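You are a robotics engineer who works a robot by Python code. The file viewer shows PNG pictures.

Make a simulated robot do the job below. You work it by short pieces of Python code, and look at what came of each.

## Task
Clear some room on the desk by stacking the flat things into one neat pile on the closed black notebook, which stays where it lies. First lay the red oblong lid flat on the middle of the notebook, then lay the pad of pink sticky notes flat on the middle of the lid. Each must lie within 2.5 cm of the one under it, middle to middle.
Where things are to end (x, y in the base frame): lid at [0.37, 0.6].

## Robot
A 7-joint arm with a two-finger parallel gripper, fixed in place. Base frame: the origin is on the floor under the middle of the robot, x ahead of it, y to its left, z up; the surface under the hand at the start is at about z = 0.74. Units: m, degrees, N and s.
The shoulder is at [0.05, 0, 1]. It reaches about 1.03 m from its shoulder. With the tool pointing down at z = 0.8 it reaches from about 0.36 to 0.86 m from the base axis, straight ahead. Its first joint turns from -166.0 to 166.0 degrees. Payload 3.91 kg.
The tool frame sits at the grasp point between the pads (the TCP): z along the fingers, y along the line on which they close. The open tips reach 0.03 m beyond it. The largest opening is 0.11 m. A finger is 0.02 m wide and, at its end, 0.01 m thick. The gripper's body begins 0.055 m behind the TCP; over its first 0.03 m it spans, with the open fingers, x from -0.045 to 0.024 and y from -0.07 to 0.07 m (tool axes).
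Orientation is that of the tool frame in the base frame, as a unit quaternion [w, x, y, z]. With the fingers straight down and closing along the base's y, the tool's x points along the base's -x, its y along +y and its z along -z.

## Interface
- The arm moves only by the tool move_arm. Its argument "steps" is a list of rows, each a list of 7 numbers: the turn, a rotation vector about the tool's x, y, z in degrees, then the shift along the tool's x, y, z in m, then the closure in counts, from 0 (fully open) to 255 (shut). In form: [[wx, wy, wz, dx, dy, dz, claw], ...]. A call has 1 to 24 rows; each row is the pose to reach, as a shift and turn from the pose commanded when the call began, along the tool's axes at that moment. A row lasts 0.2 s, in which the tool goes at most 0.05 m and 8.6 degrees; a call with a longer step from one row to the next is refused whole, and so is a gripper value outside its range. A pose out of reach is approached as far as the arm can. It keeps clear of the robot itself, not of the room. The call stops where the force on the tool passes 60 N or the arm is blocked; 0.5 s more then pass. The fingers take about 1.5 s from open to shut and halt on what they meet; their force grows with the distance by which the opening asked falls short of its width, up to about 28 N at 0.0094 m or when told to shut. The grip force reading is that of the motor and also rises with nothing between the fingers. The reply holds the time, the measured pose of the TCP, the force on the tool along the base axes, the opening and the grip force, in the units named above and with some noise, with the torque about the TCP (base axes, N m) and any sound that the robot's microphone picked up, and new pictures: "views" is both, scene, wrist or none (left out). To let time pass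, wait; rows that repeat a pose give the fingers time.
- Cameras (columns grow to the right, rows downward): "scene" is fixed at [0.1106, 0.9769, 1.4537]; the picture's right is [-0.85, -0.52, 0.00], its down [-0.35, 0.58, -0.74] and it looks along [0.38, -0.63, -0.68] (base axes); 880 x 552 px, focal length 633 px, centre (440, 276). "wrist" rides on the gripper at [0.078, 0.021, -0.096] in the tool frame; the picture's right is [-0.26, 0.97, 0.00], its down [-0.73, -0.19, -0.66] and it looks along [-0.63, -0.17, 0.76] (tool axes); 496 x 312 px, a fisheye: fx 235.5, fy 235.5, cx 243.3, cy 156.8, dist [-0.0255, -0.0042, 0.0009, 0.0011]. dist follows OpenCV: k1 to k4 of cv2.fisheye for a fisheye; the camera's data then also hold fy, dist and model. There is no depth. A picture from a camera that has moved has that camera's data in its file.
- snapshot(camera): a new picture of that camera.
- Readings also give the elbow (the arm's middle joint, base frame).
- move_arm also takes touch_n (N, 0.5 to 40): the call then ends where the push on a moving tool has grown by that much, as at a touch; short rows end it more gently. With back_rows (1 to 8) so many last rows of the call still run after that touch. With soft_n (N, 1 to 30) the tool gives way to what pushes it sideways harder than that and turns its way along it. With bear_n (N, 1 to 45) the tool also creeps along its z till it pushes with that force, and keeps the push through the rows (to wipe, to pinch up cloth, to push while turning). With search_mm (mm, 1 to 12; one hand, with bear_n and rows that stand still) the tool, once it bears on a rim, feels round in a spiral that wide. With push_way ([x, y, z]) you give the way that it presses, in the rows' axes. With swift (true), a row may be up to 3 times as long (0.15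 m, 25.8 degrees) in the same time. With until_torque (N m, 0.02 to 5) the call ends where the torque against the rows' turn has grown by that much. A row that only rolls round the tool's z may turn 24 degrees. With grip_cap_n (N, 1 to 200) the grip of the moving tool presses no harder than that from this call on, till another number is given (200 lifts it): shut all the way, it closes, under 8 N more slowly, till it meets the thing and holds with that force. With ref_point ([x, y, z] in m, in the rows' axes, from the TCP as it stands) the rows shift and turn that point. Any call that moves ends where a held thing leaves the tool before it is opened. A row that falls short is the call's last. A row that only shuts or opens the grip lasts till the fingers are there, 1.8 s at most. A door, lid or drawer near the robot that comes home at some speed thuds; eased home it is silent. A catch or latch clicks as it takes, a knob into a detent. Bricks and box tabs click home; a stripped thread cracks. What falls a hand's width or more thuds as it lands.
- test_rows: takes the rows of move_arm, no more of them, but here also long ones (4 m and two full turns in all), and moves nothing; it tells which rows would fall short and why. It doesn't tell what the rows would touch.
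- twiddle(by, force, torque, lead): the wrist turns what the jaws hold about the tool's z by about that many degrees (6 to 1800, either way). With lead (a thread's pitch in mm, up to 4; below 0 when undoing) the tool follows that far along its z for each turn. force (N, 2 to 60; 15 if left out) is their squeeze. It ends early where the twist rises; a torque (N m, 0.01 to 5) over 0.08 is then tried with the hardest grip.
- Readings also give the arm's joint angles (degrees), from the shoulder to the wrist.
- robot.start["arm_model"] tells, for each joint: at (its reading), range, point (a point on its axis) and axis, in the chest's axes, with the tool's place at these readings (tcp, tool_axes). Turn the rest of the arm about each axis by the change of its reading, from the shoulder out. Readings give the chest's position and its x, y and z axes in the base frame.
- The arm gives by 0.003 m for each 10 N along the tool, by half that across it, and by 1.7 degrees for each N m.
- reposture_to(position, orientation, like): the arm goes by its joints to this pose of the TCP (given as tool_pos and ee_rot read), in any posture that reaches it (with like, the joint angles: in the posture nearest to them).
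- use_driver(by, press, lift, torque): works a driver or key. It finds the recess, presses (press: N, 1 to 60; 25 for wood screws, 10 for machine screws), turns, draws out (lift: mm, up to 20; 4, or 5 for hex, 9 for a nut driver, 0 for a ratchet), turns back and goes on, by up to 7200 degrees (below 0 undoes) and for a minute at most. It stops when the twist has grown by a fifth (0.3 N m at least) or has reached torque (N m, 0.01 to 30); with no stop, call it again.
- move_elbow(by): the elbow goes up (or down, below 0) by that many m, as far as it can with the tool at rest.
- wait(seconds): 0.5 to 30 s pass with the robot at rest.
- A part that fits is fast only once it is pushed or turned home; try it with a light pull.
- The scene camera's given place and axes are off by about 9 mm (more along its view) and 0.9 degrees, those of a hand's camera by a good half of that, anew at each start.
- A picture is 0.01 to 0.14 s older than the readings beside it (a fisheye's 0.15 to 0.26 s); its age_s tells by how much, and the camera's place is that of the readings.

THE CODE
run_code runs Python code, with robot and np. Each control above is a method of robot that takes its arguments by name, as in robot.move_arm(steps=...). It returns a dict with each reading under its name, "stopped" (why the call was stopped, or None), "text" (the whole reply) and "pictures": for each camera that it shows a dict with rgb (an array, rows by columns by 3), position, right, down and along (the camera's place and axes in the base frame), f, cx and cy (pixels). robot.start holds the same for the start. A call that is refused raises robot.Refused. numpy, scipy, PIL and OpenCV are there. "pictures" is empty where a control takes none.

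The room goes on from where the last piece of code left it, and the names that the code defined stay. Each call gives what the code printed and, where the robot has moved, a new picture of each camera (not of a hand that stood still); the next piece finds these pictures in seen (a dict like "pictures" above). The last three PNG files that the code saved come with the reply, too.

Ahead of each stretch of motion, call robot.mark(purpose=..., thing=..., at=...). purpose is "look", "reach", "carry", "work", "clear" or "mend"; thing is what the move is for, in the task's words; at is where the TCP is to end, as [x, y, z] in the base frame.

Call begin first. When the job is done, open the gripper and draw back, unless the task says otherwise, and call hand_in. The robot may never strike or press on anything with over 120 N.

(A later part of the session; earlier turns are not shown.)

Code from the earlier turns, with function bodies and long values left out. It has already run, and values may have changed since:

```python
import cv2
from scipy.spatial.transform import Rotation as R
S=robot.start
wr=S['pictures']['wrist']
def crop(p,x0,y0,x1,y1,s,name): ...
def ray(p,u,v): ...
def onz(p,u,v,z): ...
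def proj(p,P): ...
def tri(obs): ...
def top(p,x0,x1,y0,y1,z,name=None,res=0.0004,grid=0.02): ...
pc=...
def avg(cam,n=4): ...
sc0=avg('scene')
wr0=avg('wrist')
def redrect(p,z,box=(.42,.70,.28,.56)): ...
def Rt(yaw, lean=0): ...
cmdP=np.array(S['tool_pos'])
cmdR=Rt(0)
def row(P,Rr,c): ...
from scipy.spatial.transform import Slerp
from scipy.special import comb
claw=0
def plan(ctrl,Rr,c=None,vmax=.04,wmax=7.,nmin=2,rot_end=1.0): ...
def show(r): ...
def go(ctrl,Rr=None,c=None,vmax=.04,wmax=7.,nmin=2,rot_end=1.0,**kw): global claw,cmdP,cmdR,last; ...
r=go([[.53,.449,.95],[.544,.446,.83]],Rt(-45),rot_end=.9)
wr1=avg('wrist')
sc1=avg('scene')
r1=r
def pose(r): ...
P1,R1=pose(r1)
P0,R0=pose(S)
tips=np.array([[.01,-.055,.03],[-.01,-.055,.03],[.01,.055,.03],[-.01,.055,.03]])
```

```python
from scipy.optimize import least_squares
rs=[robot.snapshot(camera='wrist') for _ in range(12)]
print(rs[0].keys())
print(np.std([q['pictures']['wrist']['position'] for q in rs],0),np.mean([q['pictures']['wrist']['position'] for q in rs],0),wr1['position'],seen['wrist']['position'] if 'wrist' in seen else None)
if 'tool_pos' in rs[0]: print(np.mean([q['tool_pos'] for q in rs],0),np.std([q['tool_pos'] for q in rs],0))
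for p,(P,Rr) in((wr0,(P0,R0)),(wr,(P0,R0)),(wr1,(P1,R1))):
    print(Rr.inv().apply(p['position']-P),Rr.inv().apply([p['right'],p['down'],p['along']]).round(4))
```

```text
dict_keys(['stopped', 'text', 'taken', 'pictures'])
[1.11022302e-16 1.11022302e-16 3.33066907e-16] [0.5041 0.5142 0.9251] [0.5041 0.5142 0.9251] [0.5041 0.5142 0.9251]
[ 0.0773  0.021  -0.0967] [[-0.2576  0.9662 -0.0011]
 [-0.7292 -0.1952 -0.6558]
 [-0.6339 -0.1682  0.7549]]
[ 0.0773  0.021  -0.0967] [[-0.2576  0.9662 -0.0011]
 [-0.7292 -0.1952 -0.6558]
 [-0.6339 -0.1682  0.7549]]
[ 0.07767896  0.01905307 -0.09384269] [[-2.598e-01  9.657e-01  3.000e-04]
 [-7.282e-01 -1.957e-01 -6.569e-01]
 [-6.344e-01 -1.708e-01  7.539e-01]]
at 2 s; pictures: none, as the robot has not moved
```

```python
from scipy.ndimage import map_coordinates
CT=np.array([.078,.021,-.096]);CA=np.array([[-0.2587,0.966,0],[-0.7287,-0.1954,-0.6563],[-0.6341,-0.1695,0.7544]])
def toolof(p):
    M=np.array([p['right'],p['down'],p['along']]).T
    Rr=R.from_matrix(M@CA);return p['position']-Rr.apply(CT),Rr
def corr(p,x):
    q=dict(p);M=np.array([p['right'],p['down'],p['along']]).T
    q['position']=p['position']+M@x[:3];M2=M@R.from_rotvec(x[3:6]).as_matrix()
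    q['right'],q['down'],q['along']=M2.T;return q
def outline(p,box):
    im=np.array(p['rgb'],float)
    s=4;big=cv2.resize(im,None,fx=s,fy=s,interpolation=cv2.INTER_CUBIC)
    m=((big[...,0]-2*big[...,1]+big[...,2])/(big.sum(-1)+20)>.24).astype(np.uint8)
    mm=np.zeros_like(m);mm[box[1]*s:box[3]*s,box[0]*s:box[2]*s]=1;m*=mm
    c=max(cv2.findContours(m,cv2.RETR_EXTERNAL,cv2.CHAIN_APPROX_NONE)[0],key=cv2.contourArea)[:,0]
    c=(c+.5)/s-.5;c=c[c[:,1]>2]
    return c[::max(1,len(c)//60)]
from scipy.spatial import ConvexHull
def lidpts(l):
    cx,cy,an,L,W,rc,zt,zb=l;out=[]
    for z,ins in((zb,0),(zt-.004,0),(zt-.0012,.0012),(zt,.004)):
        for k,(sx,sy) in enumerate(((1,1),(-1,1),(-1,-1),(1,-1))):
            a=np.radians(np.linspace(0,90,10)+90*k)
            out.append(np.c_[sx*(L/2-rc)+(rc-ins)*np.cos(a),sy*(W/2-rc)+(rc-ins)*np.sin(a),np.full(10,z)])
    return R.from_euler('z',an).apply(np.vstack(out))+[cx,cy,0]
def sil(p,P,c):
    e=ConvexHull(proj(p,P)).equations;return (c@e[:,:2].T+e[:,2]).max(1)
o_s=outline(sc0,(335,250,430,355));o_s=o_s[~((o_s[:,1]>340)&(o_s[:,0]>373)&(o_s[:,0]<411))]
o_0=outline(wr0,(200,100,300,195));o_1=outline(wr1,(140,0,320,180))
T0=toolof(wr0);T1=toolof(wr1);print(T0[0],T1[0])
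tipuv=np.array([[189,335],[229,400],[714,210],[720,290]])/3+[89.5,19.5]
def cs(u,v):return (335+u/5-.5,340+v/5-.5)
def cw(u,v):return (190+u/5-.5,v/5-.5)
nb_s=np.array([cs(70,172),cs(590,58),cs(836,712),cs(226,876)])
nb_w={0:cw(622,596),1:cw(248,402),3:cw(972,127)}
def nbpts(n):
    cx,cy,an,L,W,z=n
    return R.from_euler('z',an).apply([[L/2,W/2,z],[L/2,-W/2,z],[-L/2,-W/2,z],[-L/2,W/2,z]])+[cx,cy,0]
def res(x,extra=None):
    xs,xw,l,n,k=x[:6],x[6:12],x[12:20],x[20:26],x[26:29]
    s=corr(sc0,xs);w0=corr(wr0,xw);w1=corr(wr1,xw)
    o=[xs/np.array([.006,.006,.01,.012,.012,.012]),xw/np.array([.003,.003,.006,.007,.007,.007])]
    o.append(((proj(w1,T1[0]+T1[1].apply(tips))-tipuv)/.8).ravel())
    o.append(((proj(s,T1[0]+T1[1].apply(tips[[0,2]]))-[[417.5,275.8],[342.3,288]])/.7).ravel())
    o.append(((proj(s,T0[0]+T0[1].apply(tips[[0,1]]))-(np.array([[660,508],[545,465]])/8+[439.5,169.5]))/.7).ravel())
    P=lidpts(l)
    o+= [sil(s,P,o_s)/1.2,sil(w0,P,o_0)/1.5,sil(w1,P,o_1)/1.2]
    N=nbpts(n)
    o.append(((proj(s,N)-nb_s)/.8).ravel())
    for i,uv in nb_w.items():o.append((proj(w0,N[i])-uv)/.8)
    o.append((proj(s,k)-[282.5,483])/1.5);o.append((proj(w0,k)-[1178/3-.5,265/3-.5])/.7)
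    o.append([(k[2]-.74)/.004,(n[0]-.37)/.004,(n[1]-.6)/.004])
    return np.concatenate(o)
x0=np.r_[np.zeros(12),.54,.447,-np.pi/4,.18,.1,.025,.762,.746,.37,.6,np.radians(-43),.21,.148,.752,.45,.75,.74]
f=least_squares(res,x0,x_scale=.01,loss='soft_l1');X=f.x
sd=np.sqrt(np.diag(np.linalg.inv(f.jac.T@f.jac)))
np.set_printoptions(precision=4,suppress=True)
for a,b in((0,6),(6,12),(12,20),(20,26),(26,29)):print(X[a:b],sd[a:b])
print(f.cost,f.fun[:28],f.fun[-21:],np.degrees(X[[14,22]]))
print('lid in tool',T1[1].inv().apply(np.r_[X[12:14],X[18]]-T1[0]))
```

```text
[0.33948041 0.49438433 1.00274396] [0.54406657 0.44427132 0.82890409]
[-0.0016  0.0052  0.0077 -0.0175 -0.0006 -0.0031] [0.0039 0.0036 0.0041 0.0042 0.0044 0.0047]
[ 0.0029 -0.0006  0.0084  0.003  -0.0045  0.0056] [0.0007 0.0006 0.0008 0.0027 0.0031 0.005 ]
[ 0.54    0.4492 -0.7869  0.1657  0.0961  0.0325  0.7666  0.7448] [0.0007 0.0008 0.0058 0.0021 0.0008 0.0014 0.0016 0.0018]
[ 0.3737  0.599  -0.7464  0.2084  0.1481  0.7493] [0.0012 0.0012 0.006  0.0016 0.0013 0.0024]
[0.4732 0.7488 0.7375] [0.0025 0.0019 0.003 ]
26.479797928569536 [-0.2696  0.8702  0.77   -1.462  -0.0522 -0.2555  0.9807 -0.201   1.3919
  0.4335 -0.6402  0.8038  0.6041 -0.7828  0.6153  0.6887 -0.503  -1.4722
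 -0.0275  1.1412 -0.3744 -0.3737  1.2364 -0.5287  0.3248  0.2648 -0.9903
 -0.1809] [ 0.3689 -0.1541 -0.1784  0.3258  0.3914  0.4372 -0.1163 -0.309   0.693
 -0.1302 -0.1671  0.4444 -0.1045  0.1049  0.5307  0.131   0.2615  0.385
 -0.6257  0.9291 -0.2516] [-45.0871 -42.766 ]
lid in tool [0.0061 0.0007 0.0623]
at 2 s; pictures: none, as the robot has not moved
```

```python
robot.mark(purpose='reach',thing='red oblong lid',at=[.540,.4495,.775])
r=go([[.540,.4503,.7755]],vmax=.02,touch_n=5)
wr2=avg('wrist');sc2=avg('scene');print(toolof(wr2)[0])
crop(wr2,90,0,420,250,3,'wr.png');crop(sc2,310,200,470,380,6,'lid.png')
```

```text
time_s: 5.2
tool_pos: [0.5405, 0.4503, 0.7761]
ee_rot: [-0.001, 0.382, 0.924, -0.001]
wrist_force: [-0.2, 0.6, -0.2]
torque: [0.01, 0.01, 0.04]
width: 0.1099
grasp_force: 0.2
joint angles: [-48.5, 51.7, -9.4, 82.9, 10.4, 46.3, 80.5]
elbow: [0.2886, 0.264, 1.2266]
joints allow a turn about the tool's z of: [120.0, -300.0]
chest position: [0.0001, 0.0015, 1.0002]
chest axes: [[1.0, 0.0004, -0.0001], [-0.0004, 1.0, -0.0001], [0.0001, 0.0001, 1.0]]
[0.5421 0.45   0.7747]
at 5 s; pictures: scene, wrist, wr.png, lid.png
```

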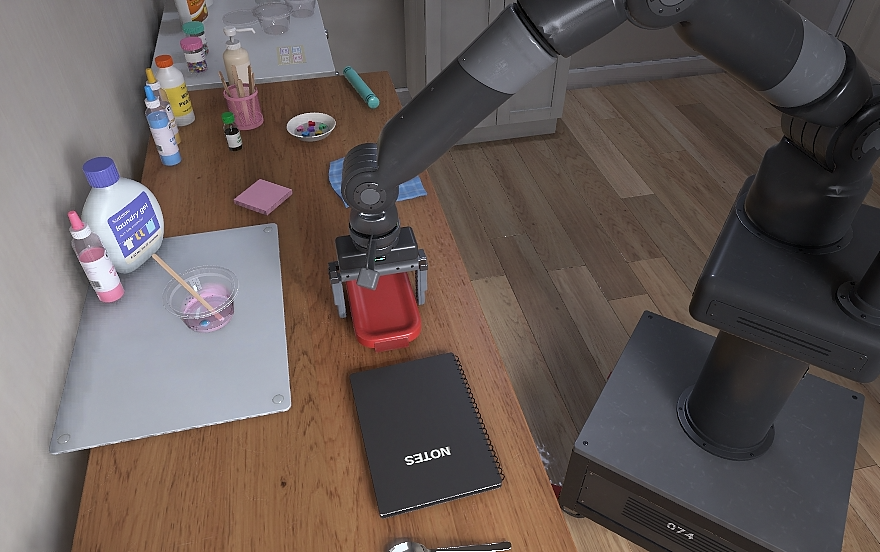

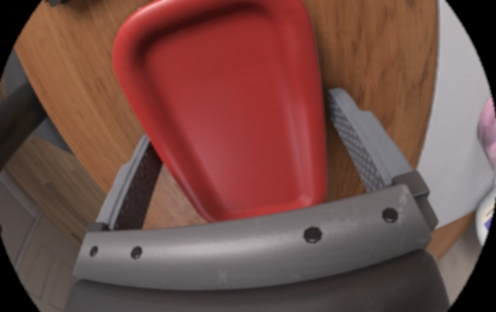

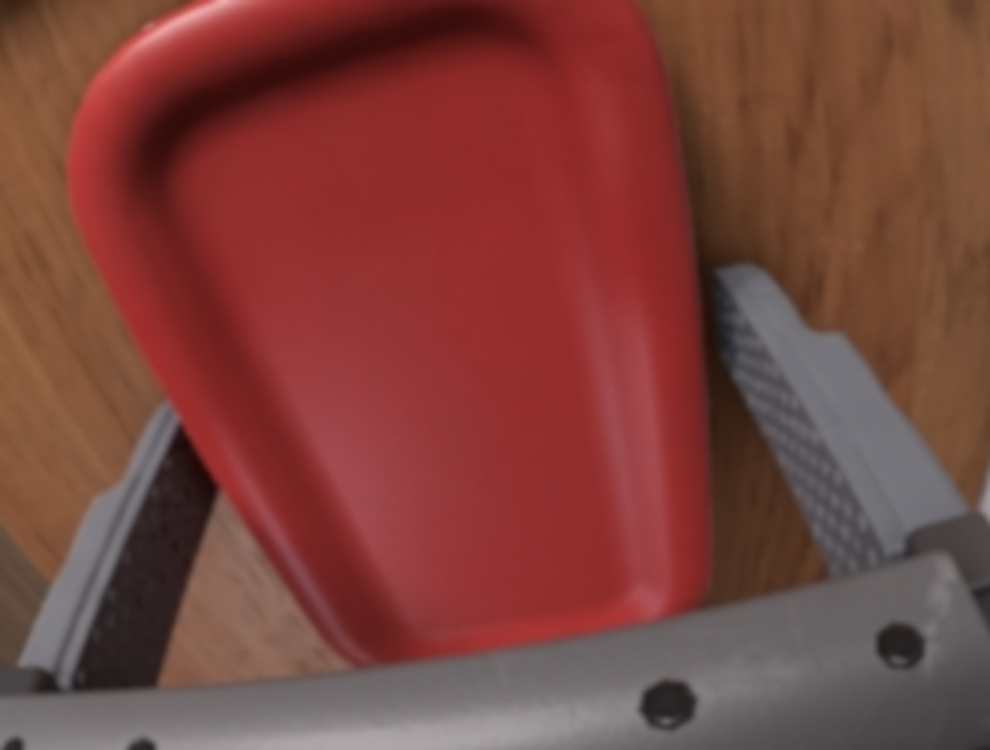

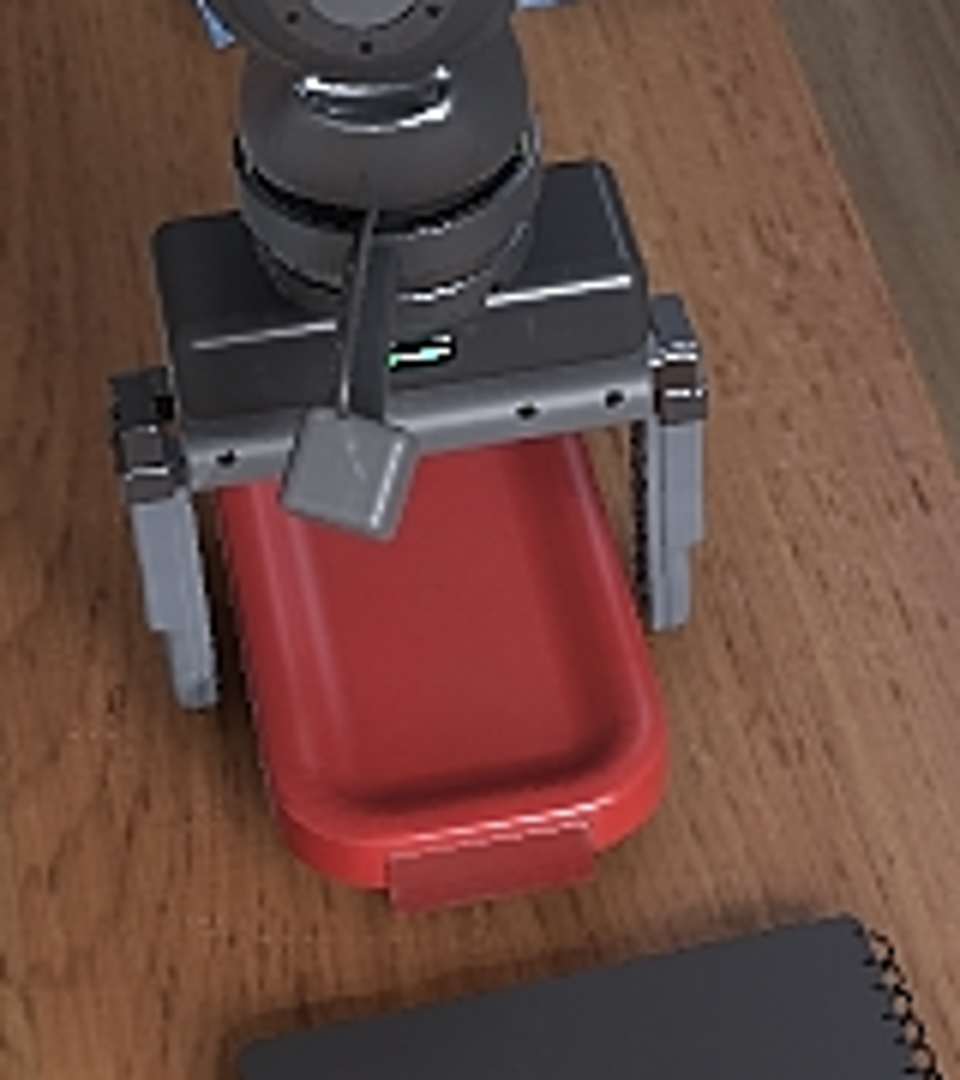

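```python
def grip(c,**kw):
    global claw,last
    r=robot.move_arm(steps=[[0,0,0,0,0,0,int(c)]],**kw);claw=int(c);last=r;print(r['text']);return r
r=grip(255,grip_cap_n=16)
```

```text
time_s: 6.5
tool_pos: [0.5405, 0.4505, 0.7766]
ee_rot: [-0.001, 0.382, 0.924, -0.001]
wrist_force: [-0.2, -0.9, 0.5]
mean force: [-0.04, -0.11, 0.08]
torque: [0.0, 0.03, 0.0]
width: 0.0974
grasp_force: 14.2
joint angles: [-48.6, 51.7, -9.4, 82.8, 10.4, 46.4, 80.5]
elbow: [0.2886, 0.264, 1.2266]
joints allow a turn about the tool's z of: [120.0, -300.0]
chest position: [0.0001, 0.0015, 1.0002]
chest axes: [[1.0, 0.0004, -0.0001], [-0.0004, 1.0, -0.0001], [0.0001, 0.0001, 1.0]]
at 7 s; pictures: scene, wrist
```

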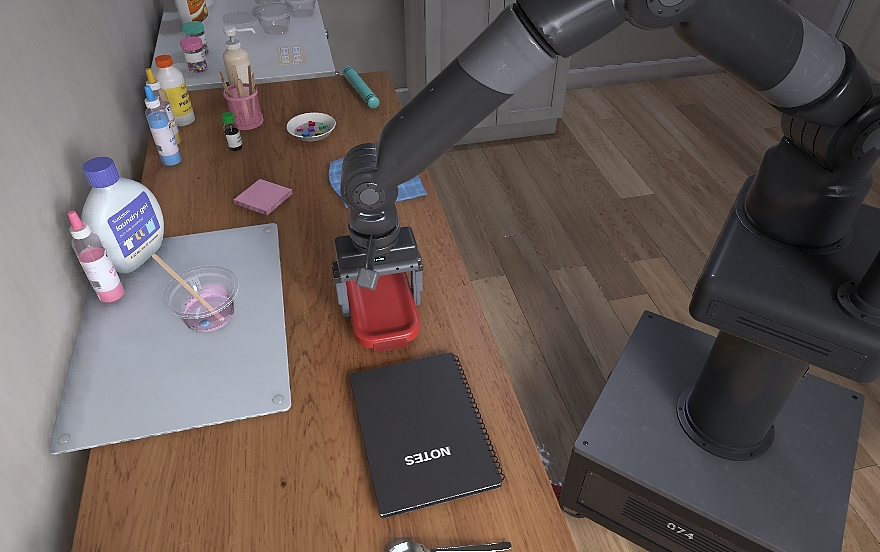

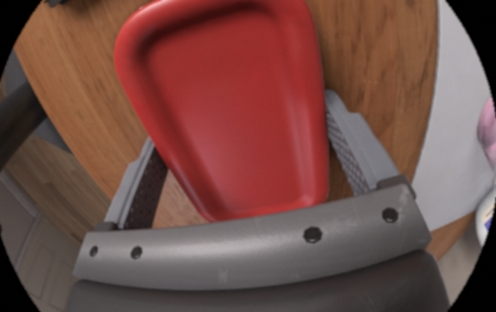

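```python
robot.mark(purpose='carry',thing='red oblong lid',at=[.3725,.600,.787])
r=go([[.540,.4503,.875],[.3725,.600,.875],[.3725,.600,.800]],Rt(-42.8),vmax=.035)
wr3=avg('wrist');sc3=avg('scene');print(toolof(wr3)[0])
crop(sc3,335,300,530,530,4,'lid.png')
```

```text
time_s: 9.4
tool_pos: [0.3719, 0.6008, 0.8008]
ee_rot: [-0.001, 0.363, 0.932, 0.001]
wrist_force: [0.2, -0.5, -0.3]
torque: [-0.02, -0.01, 0.0]
width: 0.0973
grasp_force: 16.8
joint angles: [-67.5, 51.3, -9.1, 79.4, 9.2, 50.1, 98.4]
elbow: [0.1927, 0.3255, 1.2289]
joints allow a turn about the tool's z of: [100.0, -310.0]
chest position: [0.0, 0.0015, 1.0002]
chest axes: [[1.0, 0.0004, 0.0], [-0.0004, 1.0, -0.0001], [0.0, 0.0001, 1.0]]
[0.3716 0.6006 0.8001]
at 9 s; pictures: scene, wrist, lid.png
```

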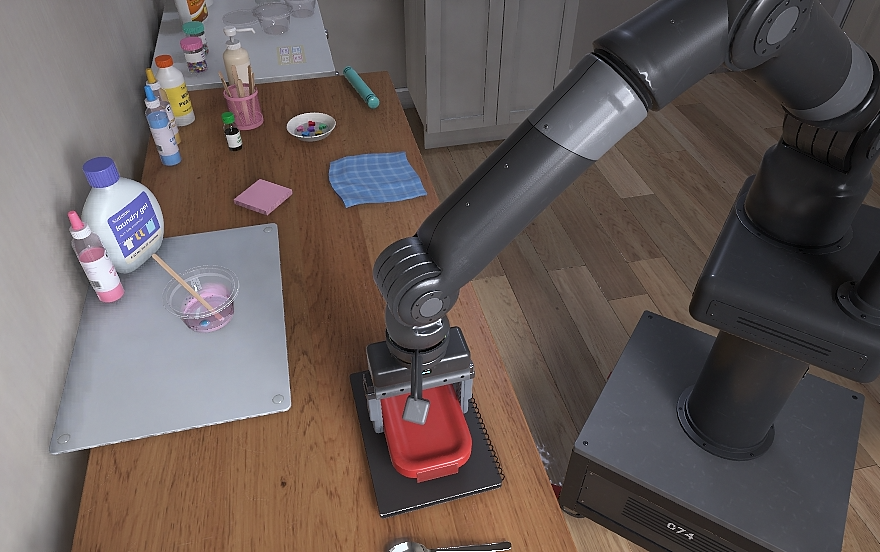

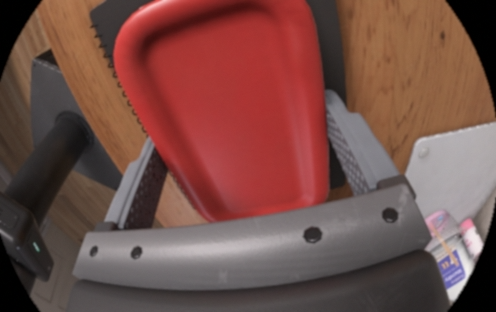

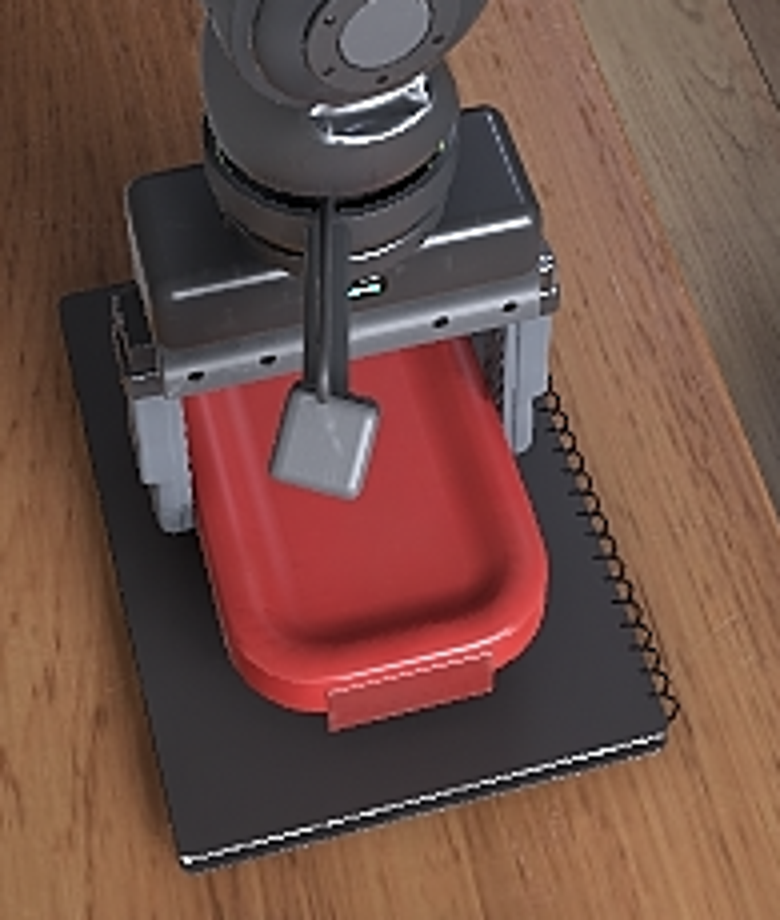

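```python
r=go([[.3725,.600,.780]],vmax=.003,touch_n=2.5)
sc3=avg('scene');crop(sc3,335,300,530,530,4,'lid.png')
```

```text
time_s: 11.4
tool_pos: [0.3735, 0.5996, 0.7893]
ee_rot: [0.0, 0.362, 0.932, 0.0]
wrist_force: [0.0, 0.2, 0.6]
torque: [0.09, 0.11, 0.03]
width: 0.0973
grasp_force: 16.4
joint angles: [-67.2, 52.2, -8.9, 79.5, 9.4, 49.1, 98.1]
elbow: [0.1944, 0.3245, 1.2268]
joints allow a turn about the tool's z of: [100.0, -310.0]
chest position: [0.0, 0.0015, 1.0002]
chest axes: [[1.0, 0.0004, 0.0], [-0.0004, 1.0, -0.0001], [0.0, 0.0001, 1.0]]
stopped in row 8: the force on the tool changed by as much as was asked; the commanded pose now lies on the row's line, as far along as the tool got
at 11 s; pictures: scene, wrist, lid.png
```

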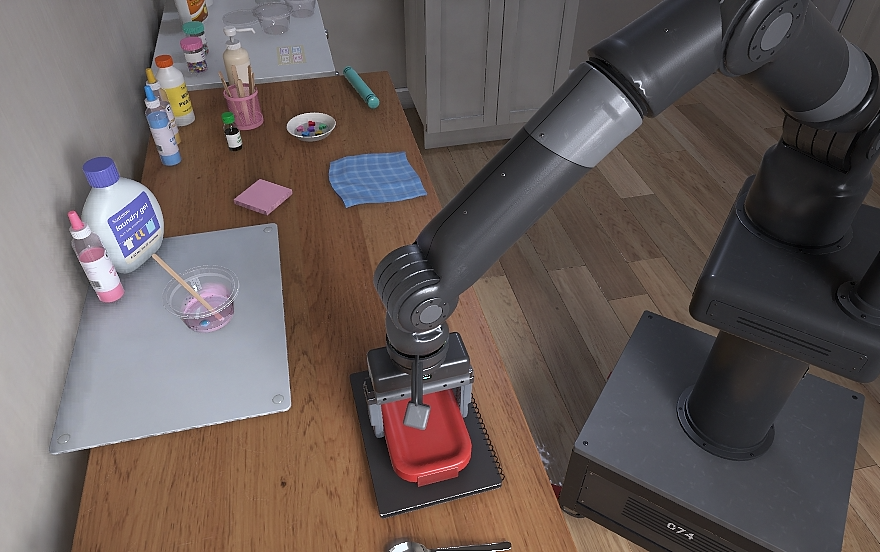

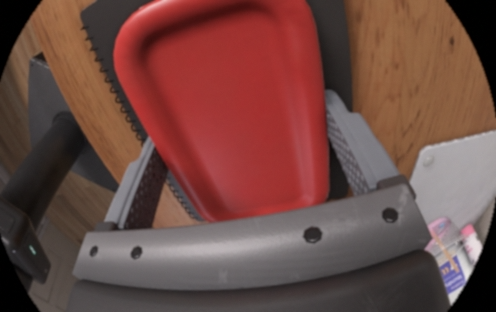

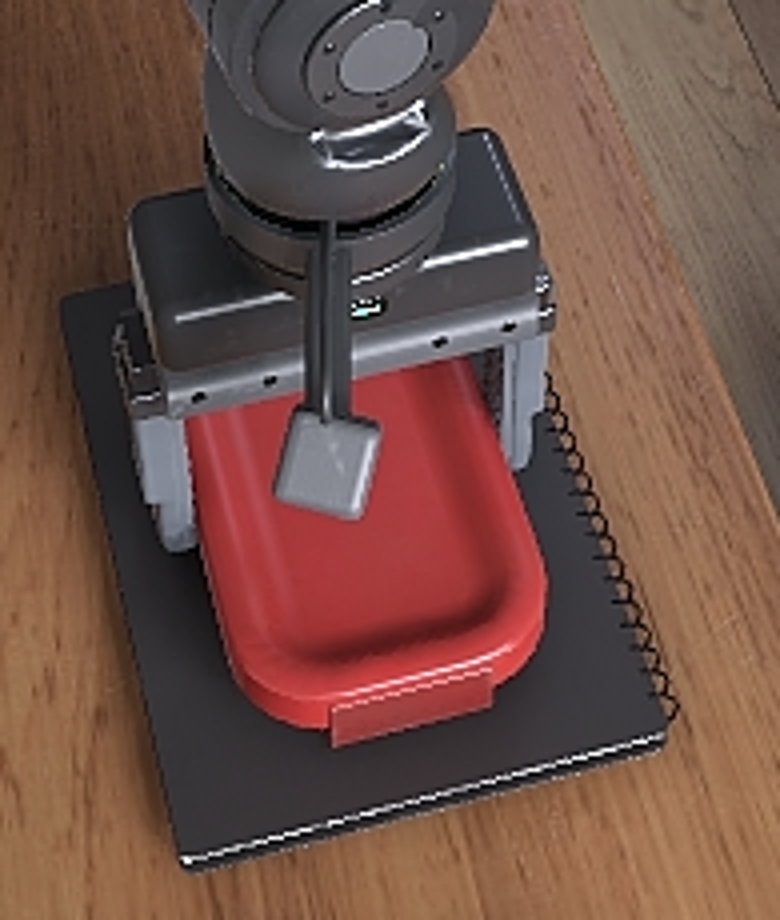

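```python
cmdP=np.array([.3725,.600,.7888])
xs,xw=X[:6],X[6:12];s=corr(sc0,xs)
for z in (.748,.75,.752):
    P=np.array([onz(s,u,v,z) for u,v in pc]);print(P.mean(0),np.array([np.linalg.norm(P[i]-P[i-1]) for i in range(4)]),np.array([np.degrees(np.arctan2(*(P[i]-P[i-1])[[1,0]])) for i in range(4)]))
c=onz(s,*pc[2],.75)
for h in(.008,.01,.012):print(h,(proj(s,c-[0,0,h])+.5-[220,160])*10)
print('cup',onz(s,208,318,.745),'stick',onz(s,155,257,.85),'gel',onz(s,135,258,.745),'cloth',onz(s,378,180,.74),'small',onz(s,235,148,.74),'mat corner',onz(s,276,224,.745))
for lean in(25,28,30,33):
    Rr=Rt(5,lean);P=np.array([.905,.33,.748])-Rr.apply([0,0,.03])
    print(lean,P,robot.test_rows(steps=[row(P+[-.02,0,.06],Rr,0),row(P,Rr,0)])['text'])
print(robot.test_rows(steps=[row([.36,.59,.81],Rt(47.2,28),0)])['text'])
```

```text
[0.8914 0.3341 0.748 ] [0.0752 0.0744 0.0754 0.0754] [ -85.7178 -175.2339   95.063     4.6484]
[0.8891 0.3359 0.75  ] [0.075  0.0741 0.0752 0.0752] [ -85.7178 -175.2339   95.063     4.6484]
[0.8869 0.3378 0.752 ] [0.0748 0.0739 0.0749 0.075 ] [ -85.7178 -175.2339   95.063     4.6484]
0.008 [476.6519 548.0005]
0.01 [478.7211 556.8171]
0.012 [480.7852 565.6124]
cup [0.7466 0.6077 0.745 ] stick [0.8024 0.619  0.85  ] gel [0.9502 0.5751 0.745 ] cloth [0.7435 0.1764 0.74  ] small [1.0595 0.2383 0.74  ] mat corner [0.8132 0.3852 0.745 ]
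25 [0.8924 0.3289 0.7752] every row is in reach
28 [0.891  0.3288 0.7745] every row is in reach
30 [0.8901 0.3287 0.774 ] every row is in reach
33 [0.8887 0.3286 0.7732] every row is in reach
every row is in reach
at 11 s; pictures: scene, wrist
```

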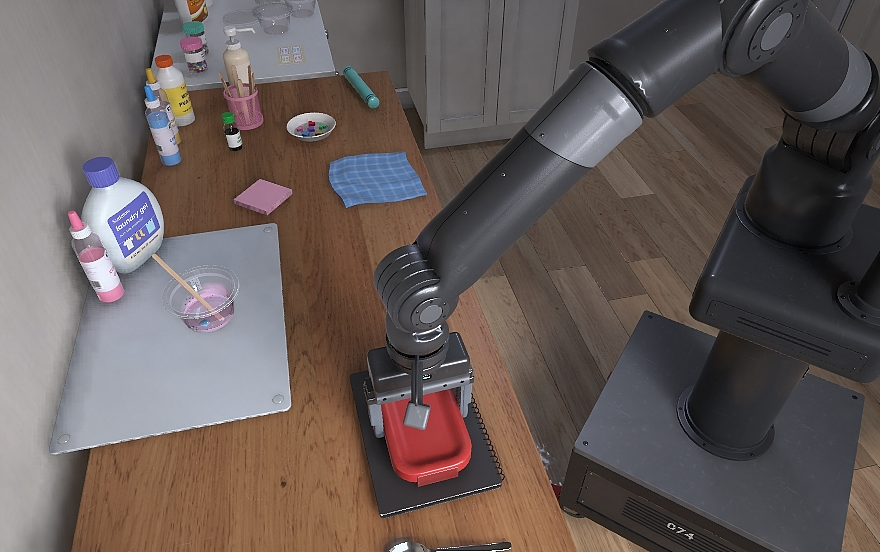

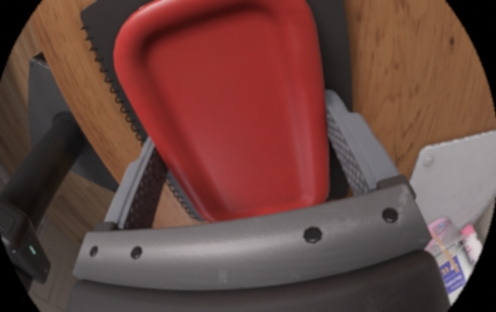

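```python
for lean in(12,15,18,20,22,24):
    Rr=Rt(4.7,lean);P=np.array([.892,.336,.745])-Rr.apply([0,0,.03])
    print(lean,P,robot.test_rows(steps=[row(P-Rr.apply([0,0,.045]),Rr,0),row(P,Rr,0)])['text'])
```

```text
12 [0.8858 0.3355 0.7743] would fall short: row 1, 2 (row 1: the arm is stretched; short by 0.05 m and 4.0 degrees; no clear posture reaches the last pose from here)
15 [0.8843 0.3354 0.774 ] would fall short: row 1, 2 (row 1: the arm is stretched; short by 0.025 m and 2.0 degrees; no clear posture reaches the last pose from here)
18 [0.8828 0.3352 0.7735] would fall short: row 2 (row 2: the arm is stretched; short by 0.044 m and 0.0 degrees; no clear posture reaches the last pose from here; it does with the tool turned by [22.0, -19.0, 7.0] degrees about the base axes)
20 [0.8818 0.3352 0.7732] would fall short: row 2 (row 2: the arm is stretched; short by 0.018 m and 0.0 degrees; no clear posture reaches the last pose from here; it does with the tool turned by [22.0, -19.0, 7.0] degrees about the base axes)
22 [0.8808 0.3351 0.7728] every row is in reach
24 [0.8798 0.335  0.7724] every row is in reach
at 11 s; pictures: scene, wrist
```

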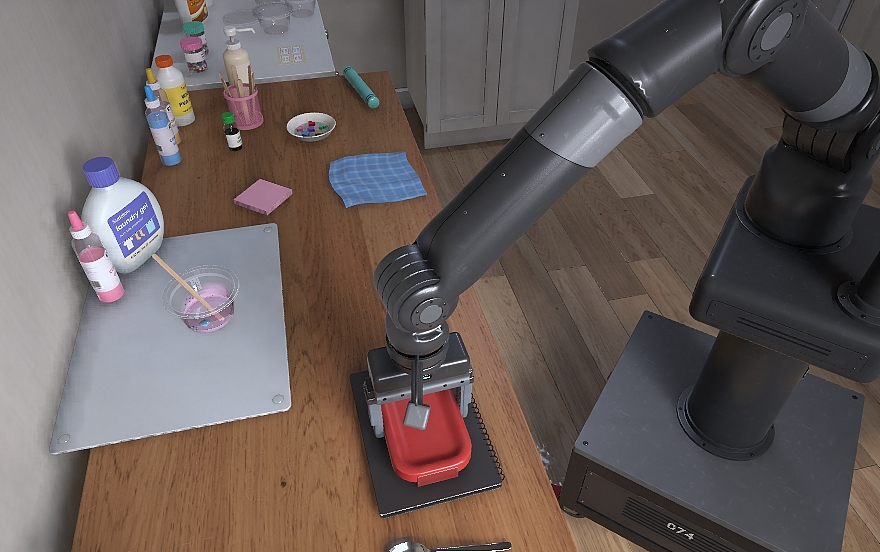

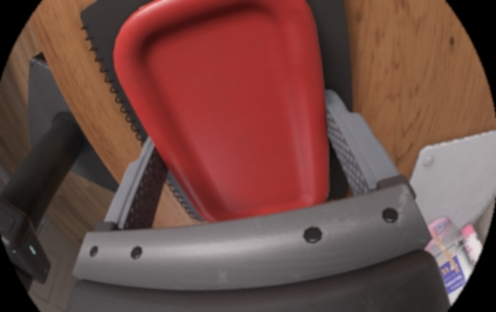

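```python
robot.mark(purpose='clear',thing='red oblong lid',at=[.3725,.600,.835])
grip(0)
r=go([[.3725,.600,.835]],vmax=.025)
assert not r['stopped']
LEAN=26;Rp=Rt(4.7,LEAN)
G=np.array([.890,.336,.7455])-Rp.apply([0,0,.03]);H=G-Rp.apply([0,0,.04])
robot.mark(purpose='reach',thing='pad of pink sticky notes',at=[float(v) for v in G])
r=go([[.42,.57,.90],H-Rp.apply([0,0,.12]),H],Rp,c=15,vmax=.045,rot_end=.85)
wr4=avg('wrist');sc4=avg('scene');print(toolof(wr4)[0],H);r4=r
crop(wr4,90,20,420,270,3,'wr.png');crop(sc4,200,110,340,230,7,'pad.png');crop(sc4,335,340,520,530,5,'nb.png')
```

```text
time_s: 12.2
tool_pos: [0.3735, 0.5997, 0.7889]
ee_rot: [0.0, 0.362, 0.932, 0.0]
wrist_force: [0.0, -0.6, 0.1]
mean force: [0.21, 0.1, 0.37]
torque: [0.02, -0.04, 0.0]
width: 0.1099
grasp_force: 0.1
joint angles: [-67.2, 52.2, -8.8, 79.4, 9.4, 49.1, 98.1]
elbow: [0.1949, 0.324, 1.2268]
joints allow a turn about the tool's z of: [100.0, -310.0]
chest position: [0.0, 0.0015, 1.0002]
chest axes: [[1.0, 0.0004, 0.0], [-0.0004, 1.0, -0.0001], [0.0, 0.0001, 1.0]]
time_s: 12.9
tool_pos: [0.3726, 0.5982, 0.8362]
ee_rot: [0.0, 0.362, 0.932, 0.0]
wrist_force: [0.3, -0.3, -1.0]
torque: [0.0, 0.02, -0.01]
width: 0.1099
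grasp_force: 0.2
joint angles: [-67.4, 48.3, -9.4, 79.5, 8.9, 53.0, 98.3]
elbow: [0.1862, 0.3114, 1.2498]
joints allow a turn about the tool's z of: [100.0, -310.0]
chest position: [0.0, 0.0015, 1.0002]
chest axes: [[1.0, 0.0004, 0.0], [-0.0004, 1.0, -0.0001], [0.0, 0.0001, 1.0]]
time_s: 16.6
tool_pos: [0.8594, 0.3333, 0.8093]
ee_rot: [0.222, -0.038, 0.974, 0.008]
wrist_force: [0.8, -0.3, -0.4]
torque: [0.03, -0.03, -0.03]
width: 0.1039
grasp_force: 0.1
joint angles: [-25.5, 69.2, -3.2, 43.4, -8.4, 43.4, 25.5]
elbow: [0.4173, 0.1715, 1.1103]
joints allow a turn about the tool's z of: [160.0, -210.0]
chest position: [0.0001, 0.0015, 1.0002]
chest axes: [[1.0, 0.0004, -0.0001], [-0.0004, 1.0, -0.0001], [0.0001, 0.0001, 1.0]]
[0.8589 0.3332 0.8088] [0.8594 0.3335 0.8084]
at 17 s; pictures: scene, wrist, wr.png, pad.png, nb.png
```

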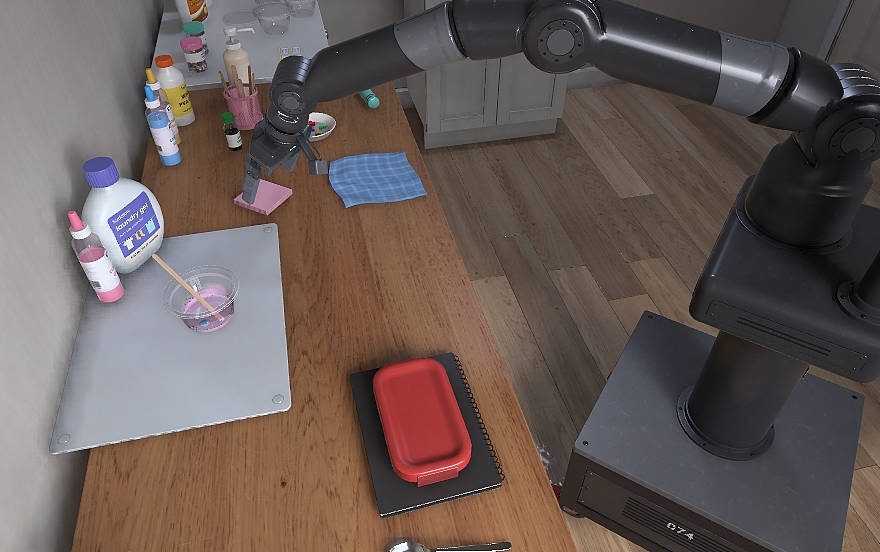

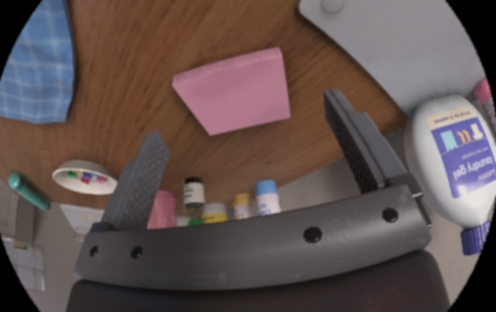

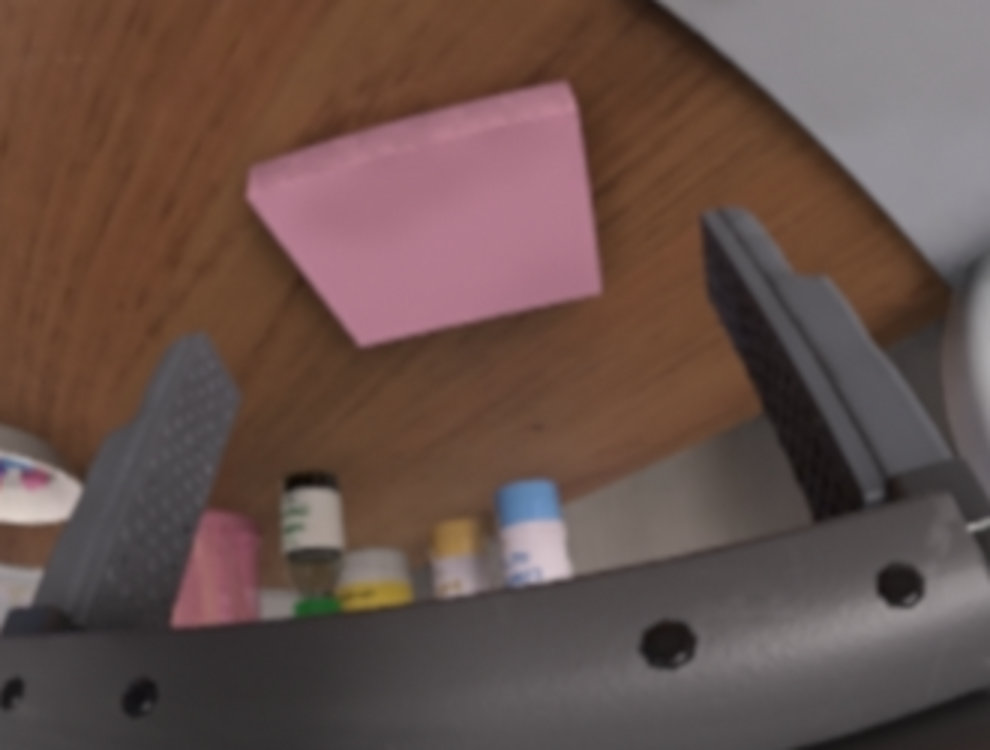

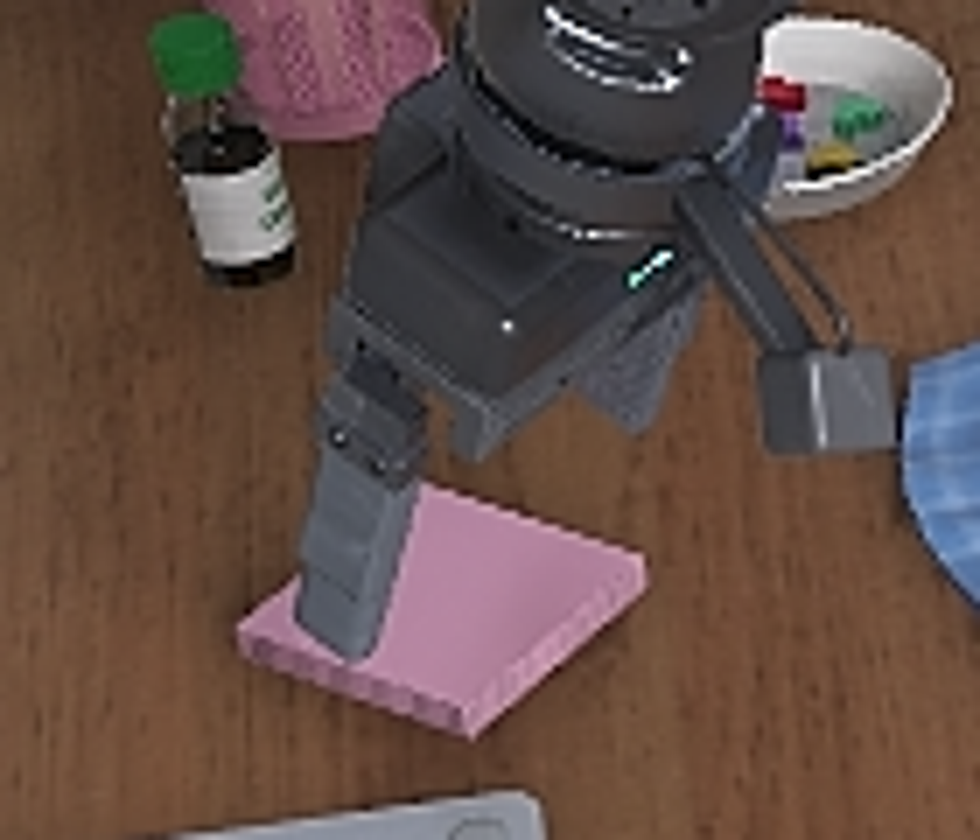

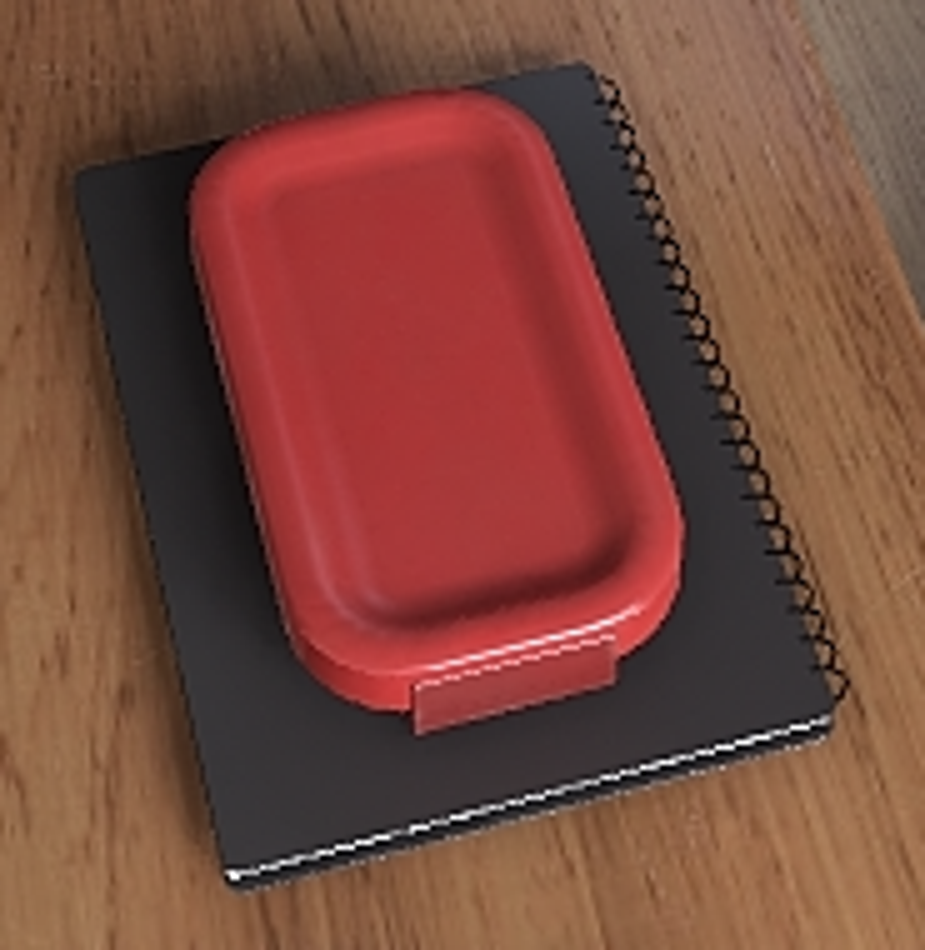

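```python
T4=toolof(wr4);T2=toolof(wr2)
pw=np.array([[361,347],[247,195],[578,108],[601,292],[251,167],[568,81]])/3+[89.5,19.5]
ps=np.array(pc+[(220+722/10-.5,160+333/10-.5),(220+475/10-.5,160+558/10-.5)])
def padpts(q):
    cx,cy,an,L,z,h=q
    return R.from_euler('z',an).apply([[L/2,-L/2,z],[-L/2,-L/2,z],[-L/2,L/2,z],[L/2,L/2,z],[-L/2,-L/2,z-h],[-L/2,L/2,z-h]])+[cx,cy,0]
o_s4=outline(sc4,(360,345,485,495));o_s4=o_s4[~((o_s4[:,1]>468)&(o_s4[:,0]>415)&(o_s4[:,0]<460))]
def res2(x):
    s=corr(sc0,x[:6]);w=corr(wr4,x[6:12]);Q=padpts(x[29:35])
    l2=x[12:20].copy();l2[:3]=x[35:38];l2[6:]+=.0128
    return np.r_[res(x[:29]),((proj(s,Q)-ps)/.6).ravel(),((proj(w,Q)-pw)/.8).ravel(),
      (proj(s,T4[0]+T4[1].apply([.01,-.052,.03]))-[199.5+643/7,109.5+437/7])/.7,sil(s,lidpts(l2),o_s4)/1.2,(x[16]-.098)/.001]
f=least_squares(res2,np.r_[X,.889,.336,.08,.076,.75,.01,.3725,.6,-.747],x_scale=.01,loss='soft_l1');X2=f.x
sd=np.sqrt(np.diag(np.linalg.inv(f.jac.T@f.jac)))
for a,b in((0,6),(6,12),(12,20),(20,26),(26,29),(29,35),(35,38)):print(X2[a:b],sd[a:b])
print(f.cost,np.degrees(X2[[22,31,37]]))
n=len(res(X));print(f.fun[n:n+26])
```

```text
[ 0.0017  0.0096  0.0063 -0.0123 -0.0046 -0.0053] [0.0032 0.003  0.0037 0.0033 0.0036 0.0035]
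[ 0.003  -0.0004  0.0069  0.0034 -0.0033  0.0045] [0.0008 0.0005 0.001  0.0025 0.0028 0.0041]
[ 0.5402  0.4495 -0.7862  0.1678  0.097   0.0318  0.7662  0.746 ] [0.0007 0.0008 0.005  0.0018 0.0007 0.0013 0.0014 0.0018]
[ 0.3728  0.5995 -0.7432  0.2088  0.1481  0.7501] [0.001  0.0012 0.0049 0.0015 0.0013 0.0022]
[0.4719 0.7497 0.7382] [0.0021 0.0018 0.0028]
[0.8958 0.3338 0.074  0.0753 0.7479 0.0094] [0.0017 0.0006 0.0066 0.0008 0.0014 0.0007]
[ 0.3728  0.5978 -0.7313] [0.001  0.0013 0.0082]
43.36072037116105 [-42.5809   4.2382 -41.9012]
[ 0.0685 -0.0734 -0.0975  0.3569 -0.9974 -0.4006 -0.1028 -0.527   0.8984
  0.3709 -0.5371 -0.9654  0.1266 -0.86    0.1313  0.3628 -0.2498 -0.1337
  0.5128 -0.1102 -0.3756 -0.0303 -0.0508 -0.2051 -1.0497 -0.3363]
at 17 s; pictures: none, as the robot has not moved
```

```python
Rp=Rt(4.3,LEAN)
G=np.array([.898,.3340,.7438])-Rp.apply([0,0,.03])
t=robot.test_rows(steps=plan([G],Rp,vmax=.01))['text'];print(t,G)
if 'every row' in t:
    robot.mark(purpose='reach',thing='pad of pink sticky notes',at=[float(v) for v in G])
    r=go([G],Rp,c=35,vmax=.01,touch_n=3)
    wr5=avg('wrist');sc5=avg('scene');print(toolof(wr5)[0],G)
    crop(wr5,90,20,420,270,3,'wr.png');crop(sc5,200,110,340,230,7,'pad.png')
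```

```text
every row is in reach [0.8849 0.333  0.7708]
time_s: 19.1
tool_pos: [0.8859, 0.3332, 0.7714]
ee_rot: [0.222, -0.039, 0.974, 0.009]
wrist_force: [-0.8, -0.6, 1.0]
torque: [-0.04, -0.01, 0.03]
width: 0.097
grasp_force: 0.3
joint angles: [-24.1, 80.4, -2.4, 26.0, -7.9, 49.5, 23.6]
elbow: [0.4353, 0.171, 1.0298]
joints allow a turn about the tool's z of: [150.0, -200.0]
chest position: [0.0001, 0.0015, 1.0002]
chest axes: [[1.0, 0.0004, -0.0001], [-0.0004, 1.0, -0.0001], [0.0001, 0.0001, 1.0]]
[0.8875 0.3343 0.7718] [0.8849 0.333  0.7708]
at 19 s; pictures: scene, wrist, wr.png, pad.png
```

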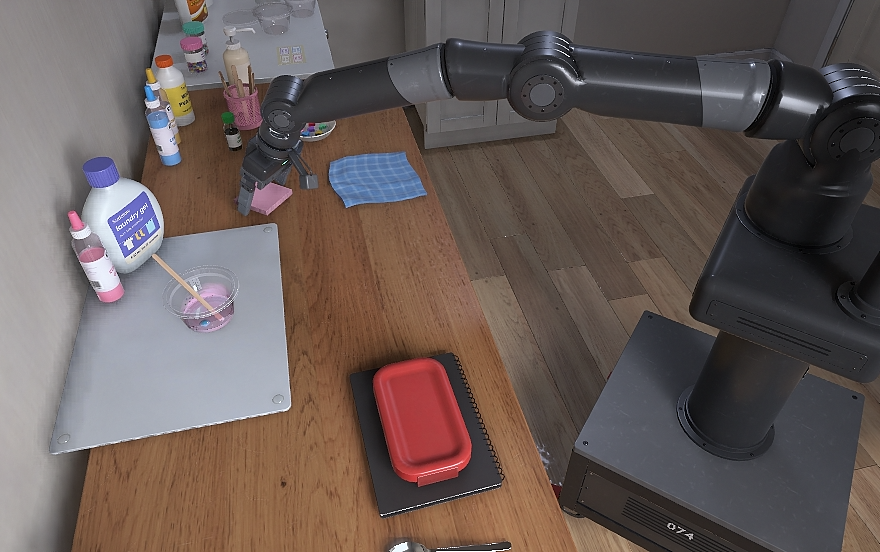

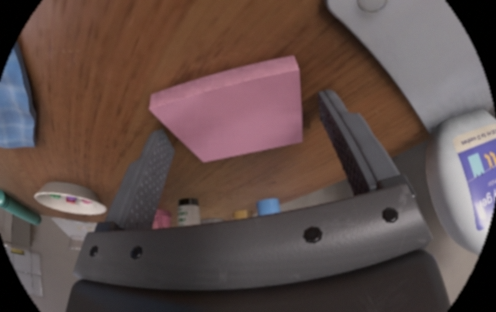

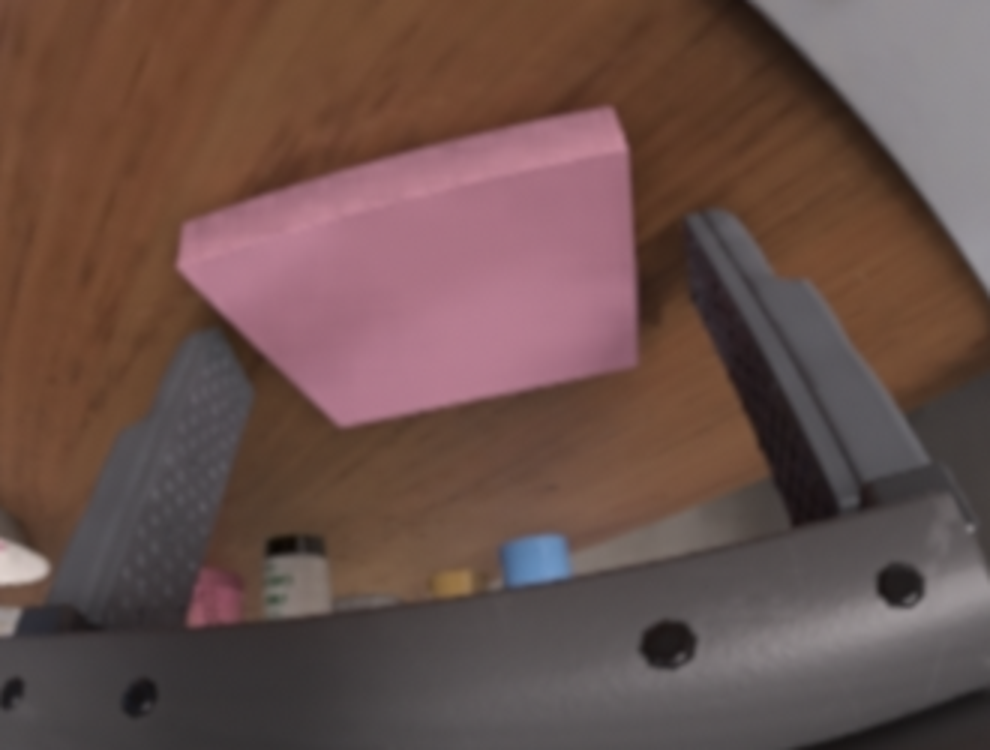

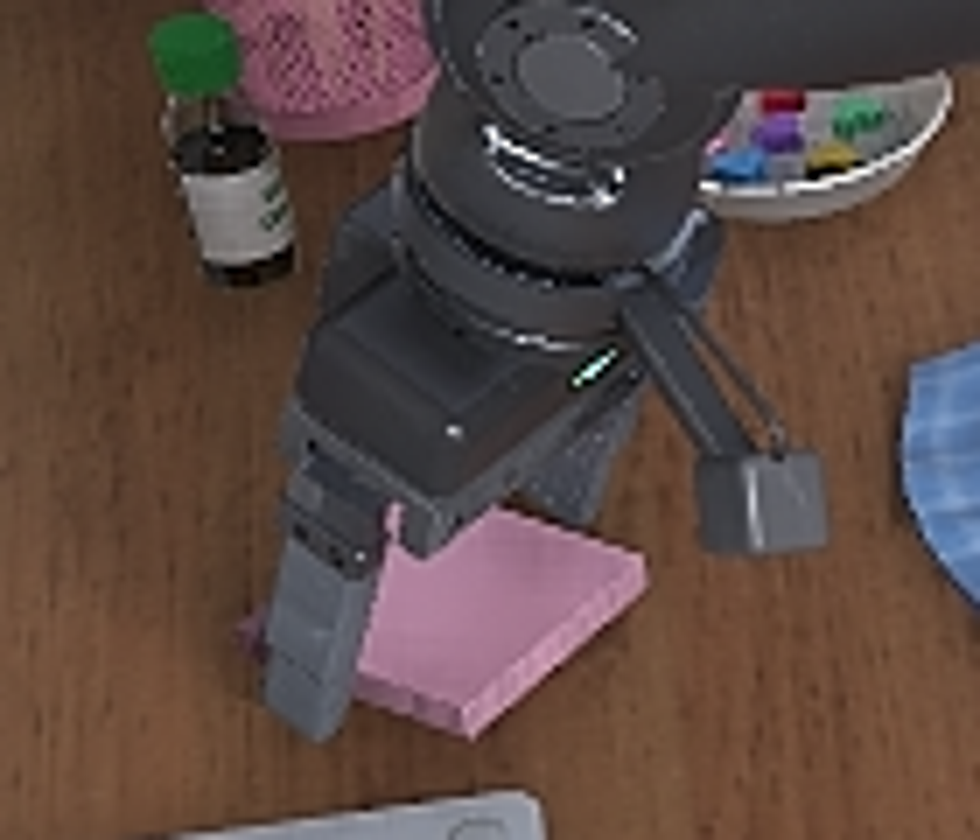

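```python
xs,xw=X2[:6],X2[6:12]
def fitpad(p,uv,q0):
    w=corr(p,xw)
    g=least_squares(lambda q:np.r_[(proj(w,padpts(q))-uv).ravel(),(q[3]-.076)/.0003],q0,x_scale=.01)
    return g.x,g.fun
q5,e=fitpad(wr5,np.array([[341,428],[177,265],[629,152],[638,363],[184,223],[613,106]])/3+[89.5,19.5],X2[29:35]);print(q5,e)
T5=toolof(wr5);print(T5[0]+T5[1].apply([[.01,0,.03],[-.01,0,.03]]))
```

```text
[0.8998 0.335  0.0698 0.076  0.7483 0.0099] [-0.0029 -0.34    0.3537  0.5662  0.0257 -1.0574 -0.3372  1.0583  0.034
 -0.1522 -0.0666  0.1931 -0.    ]
[[0.8915 0.3346 0.7405]
 [0.9095 0.3361 0.7491]]
at 19 s; pictures: none, as the robot has not moved
```

```python
r=grip(255,grip_cap_n=16)
wr6=avg('wrist');crop(wr6,90,20,420,270,3,'wr.png');print(toolof(wr6)[0])
```

```text
time_s: 21.0
tool_pos: [0.8862, 0.3326, 0.7718]
ee_rot: [0.224, -0.039, 0.974, 0.009]
wrist_force: [-0.7, 0.5, 1.9]
mean force: [-0.1, 0.07, 0.57]
torque: [-0.01, 0.02, -0.02]
width: 0.0755
grasp_force: 16.5
joint angles: [-24.2, 79.9, -2.5, 26.9, -8.0, 49.0, 23.7]
elbow: [0.4338, 0.1713, 1.0365]
joints allow a turn about the tool's z of: [150.0, -200.0]
chest position: [0.0001, 0.0015, 1.0002]
chest axes: [[1.0, 0.0004, 0.0], [-0.0004, 1.0, -0.0001], [0.0, 0.0001, 1.0]]
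[0.8865 0.3333 0.7716]
at 21 s; pictures: scene, wrist, wr.png
```

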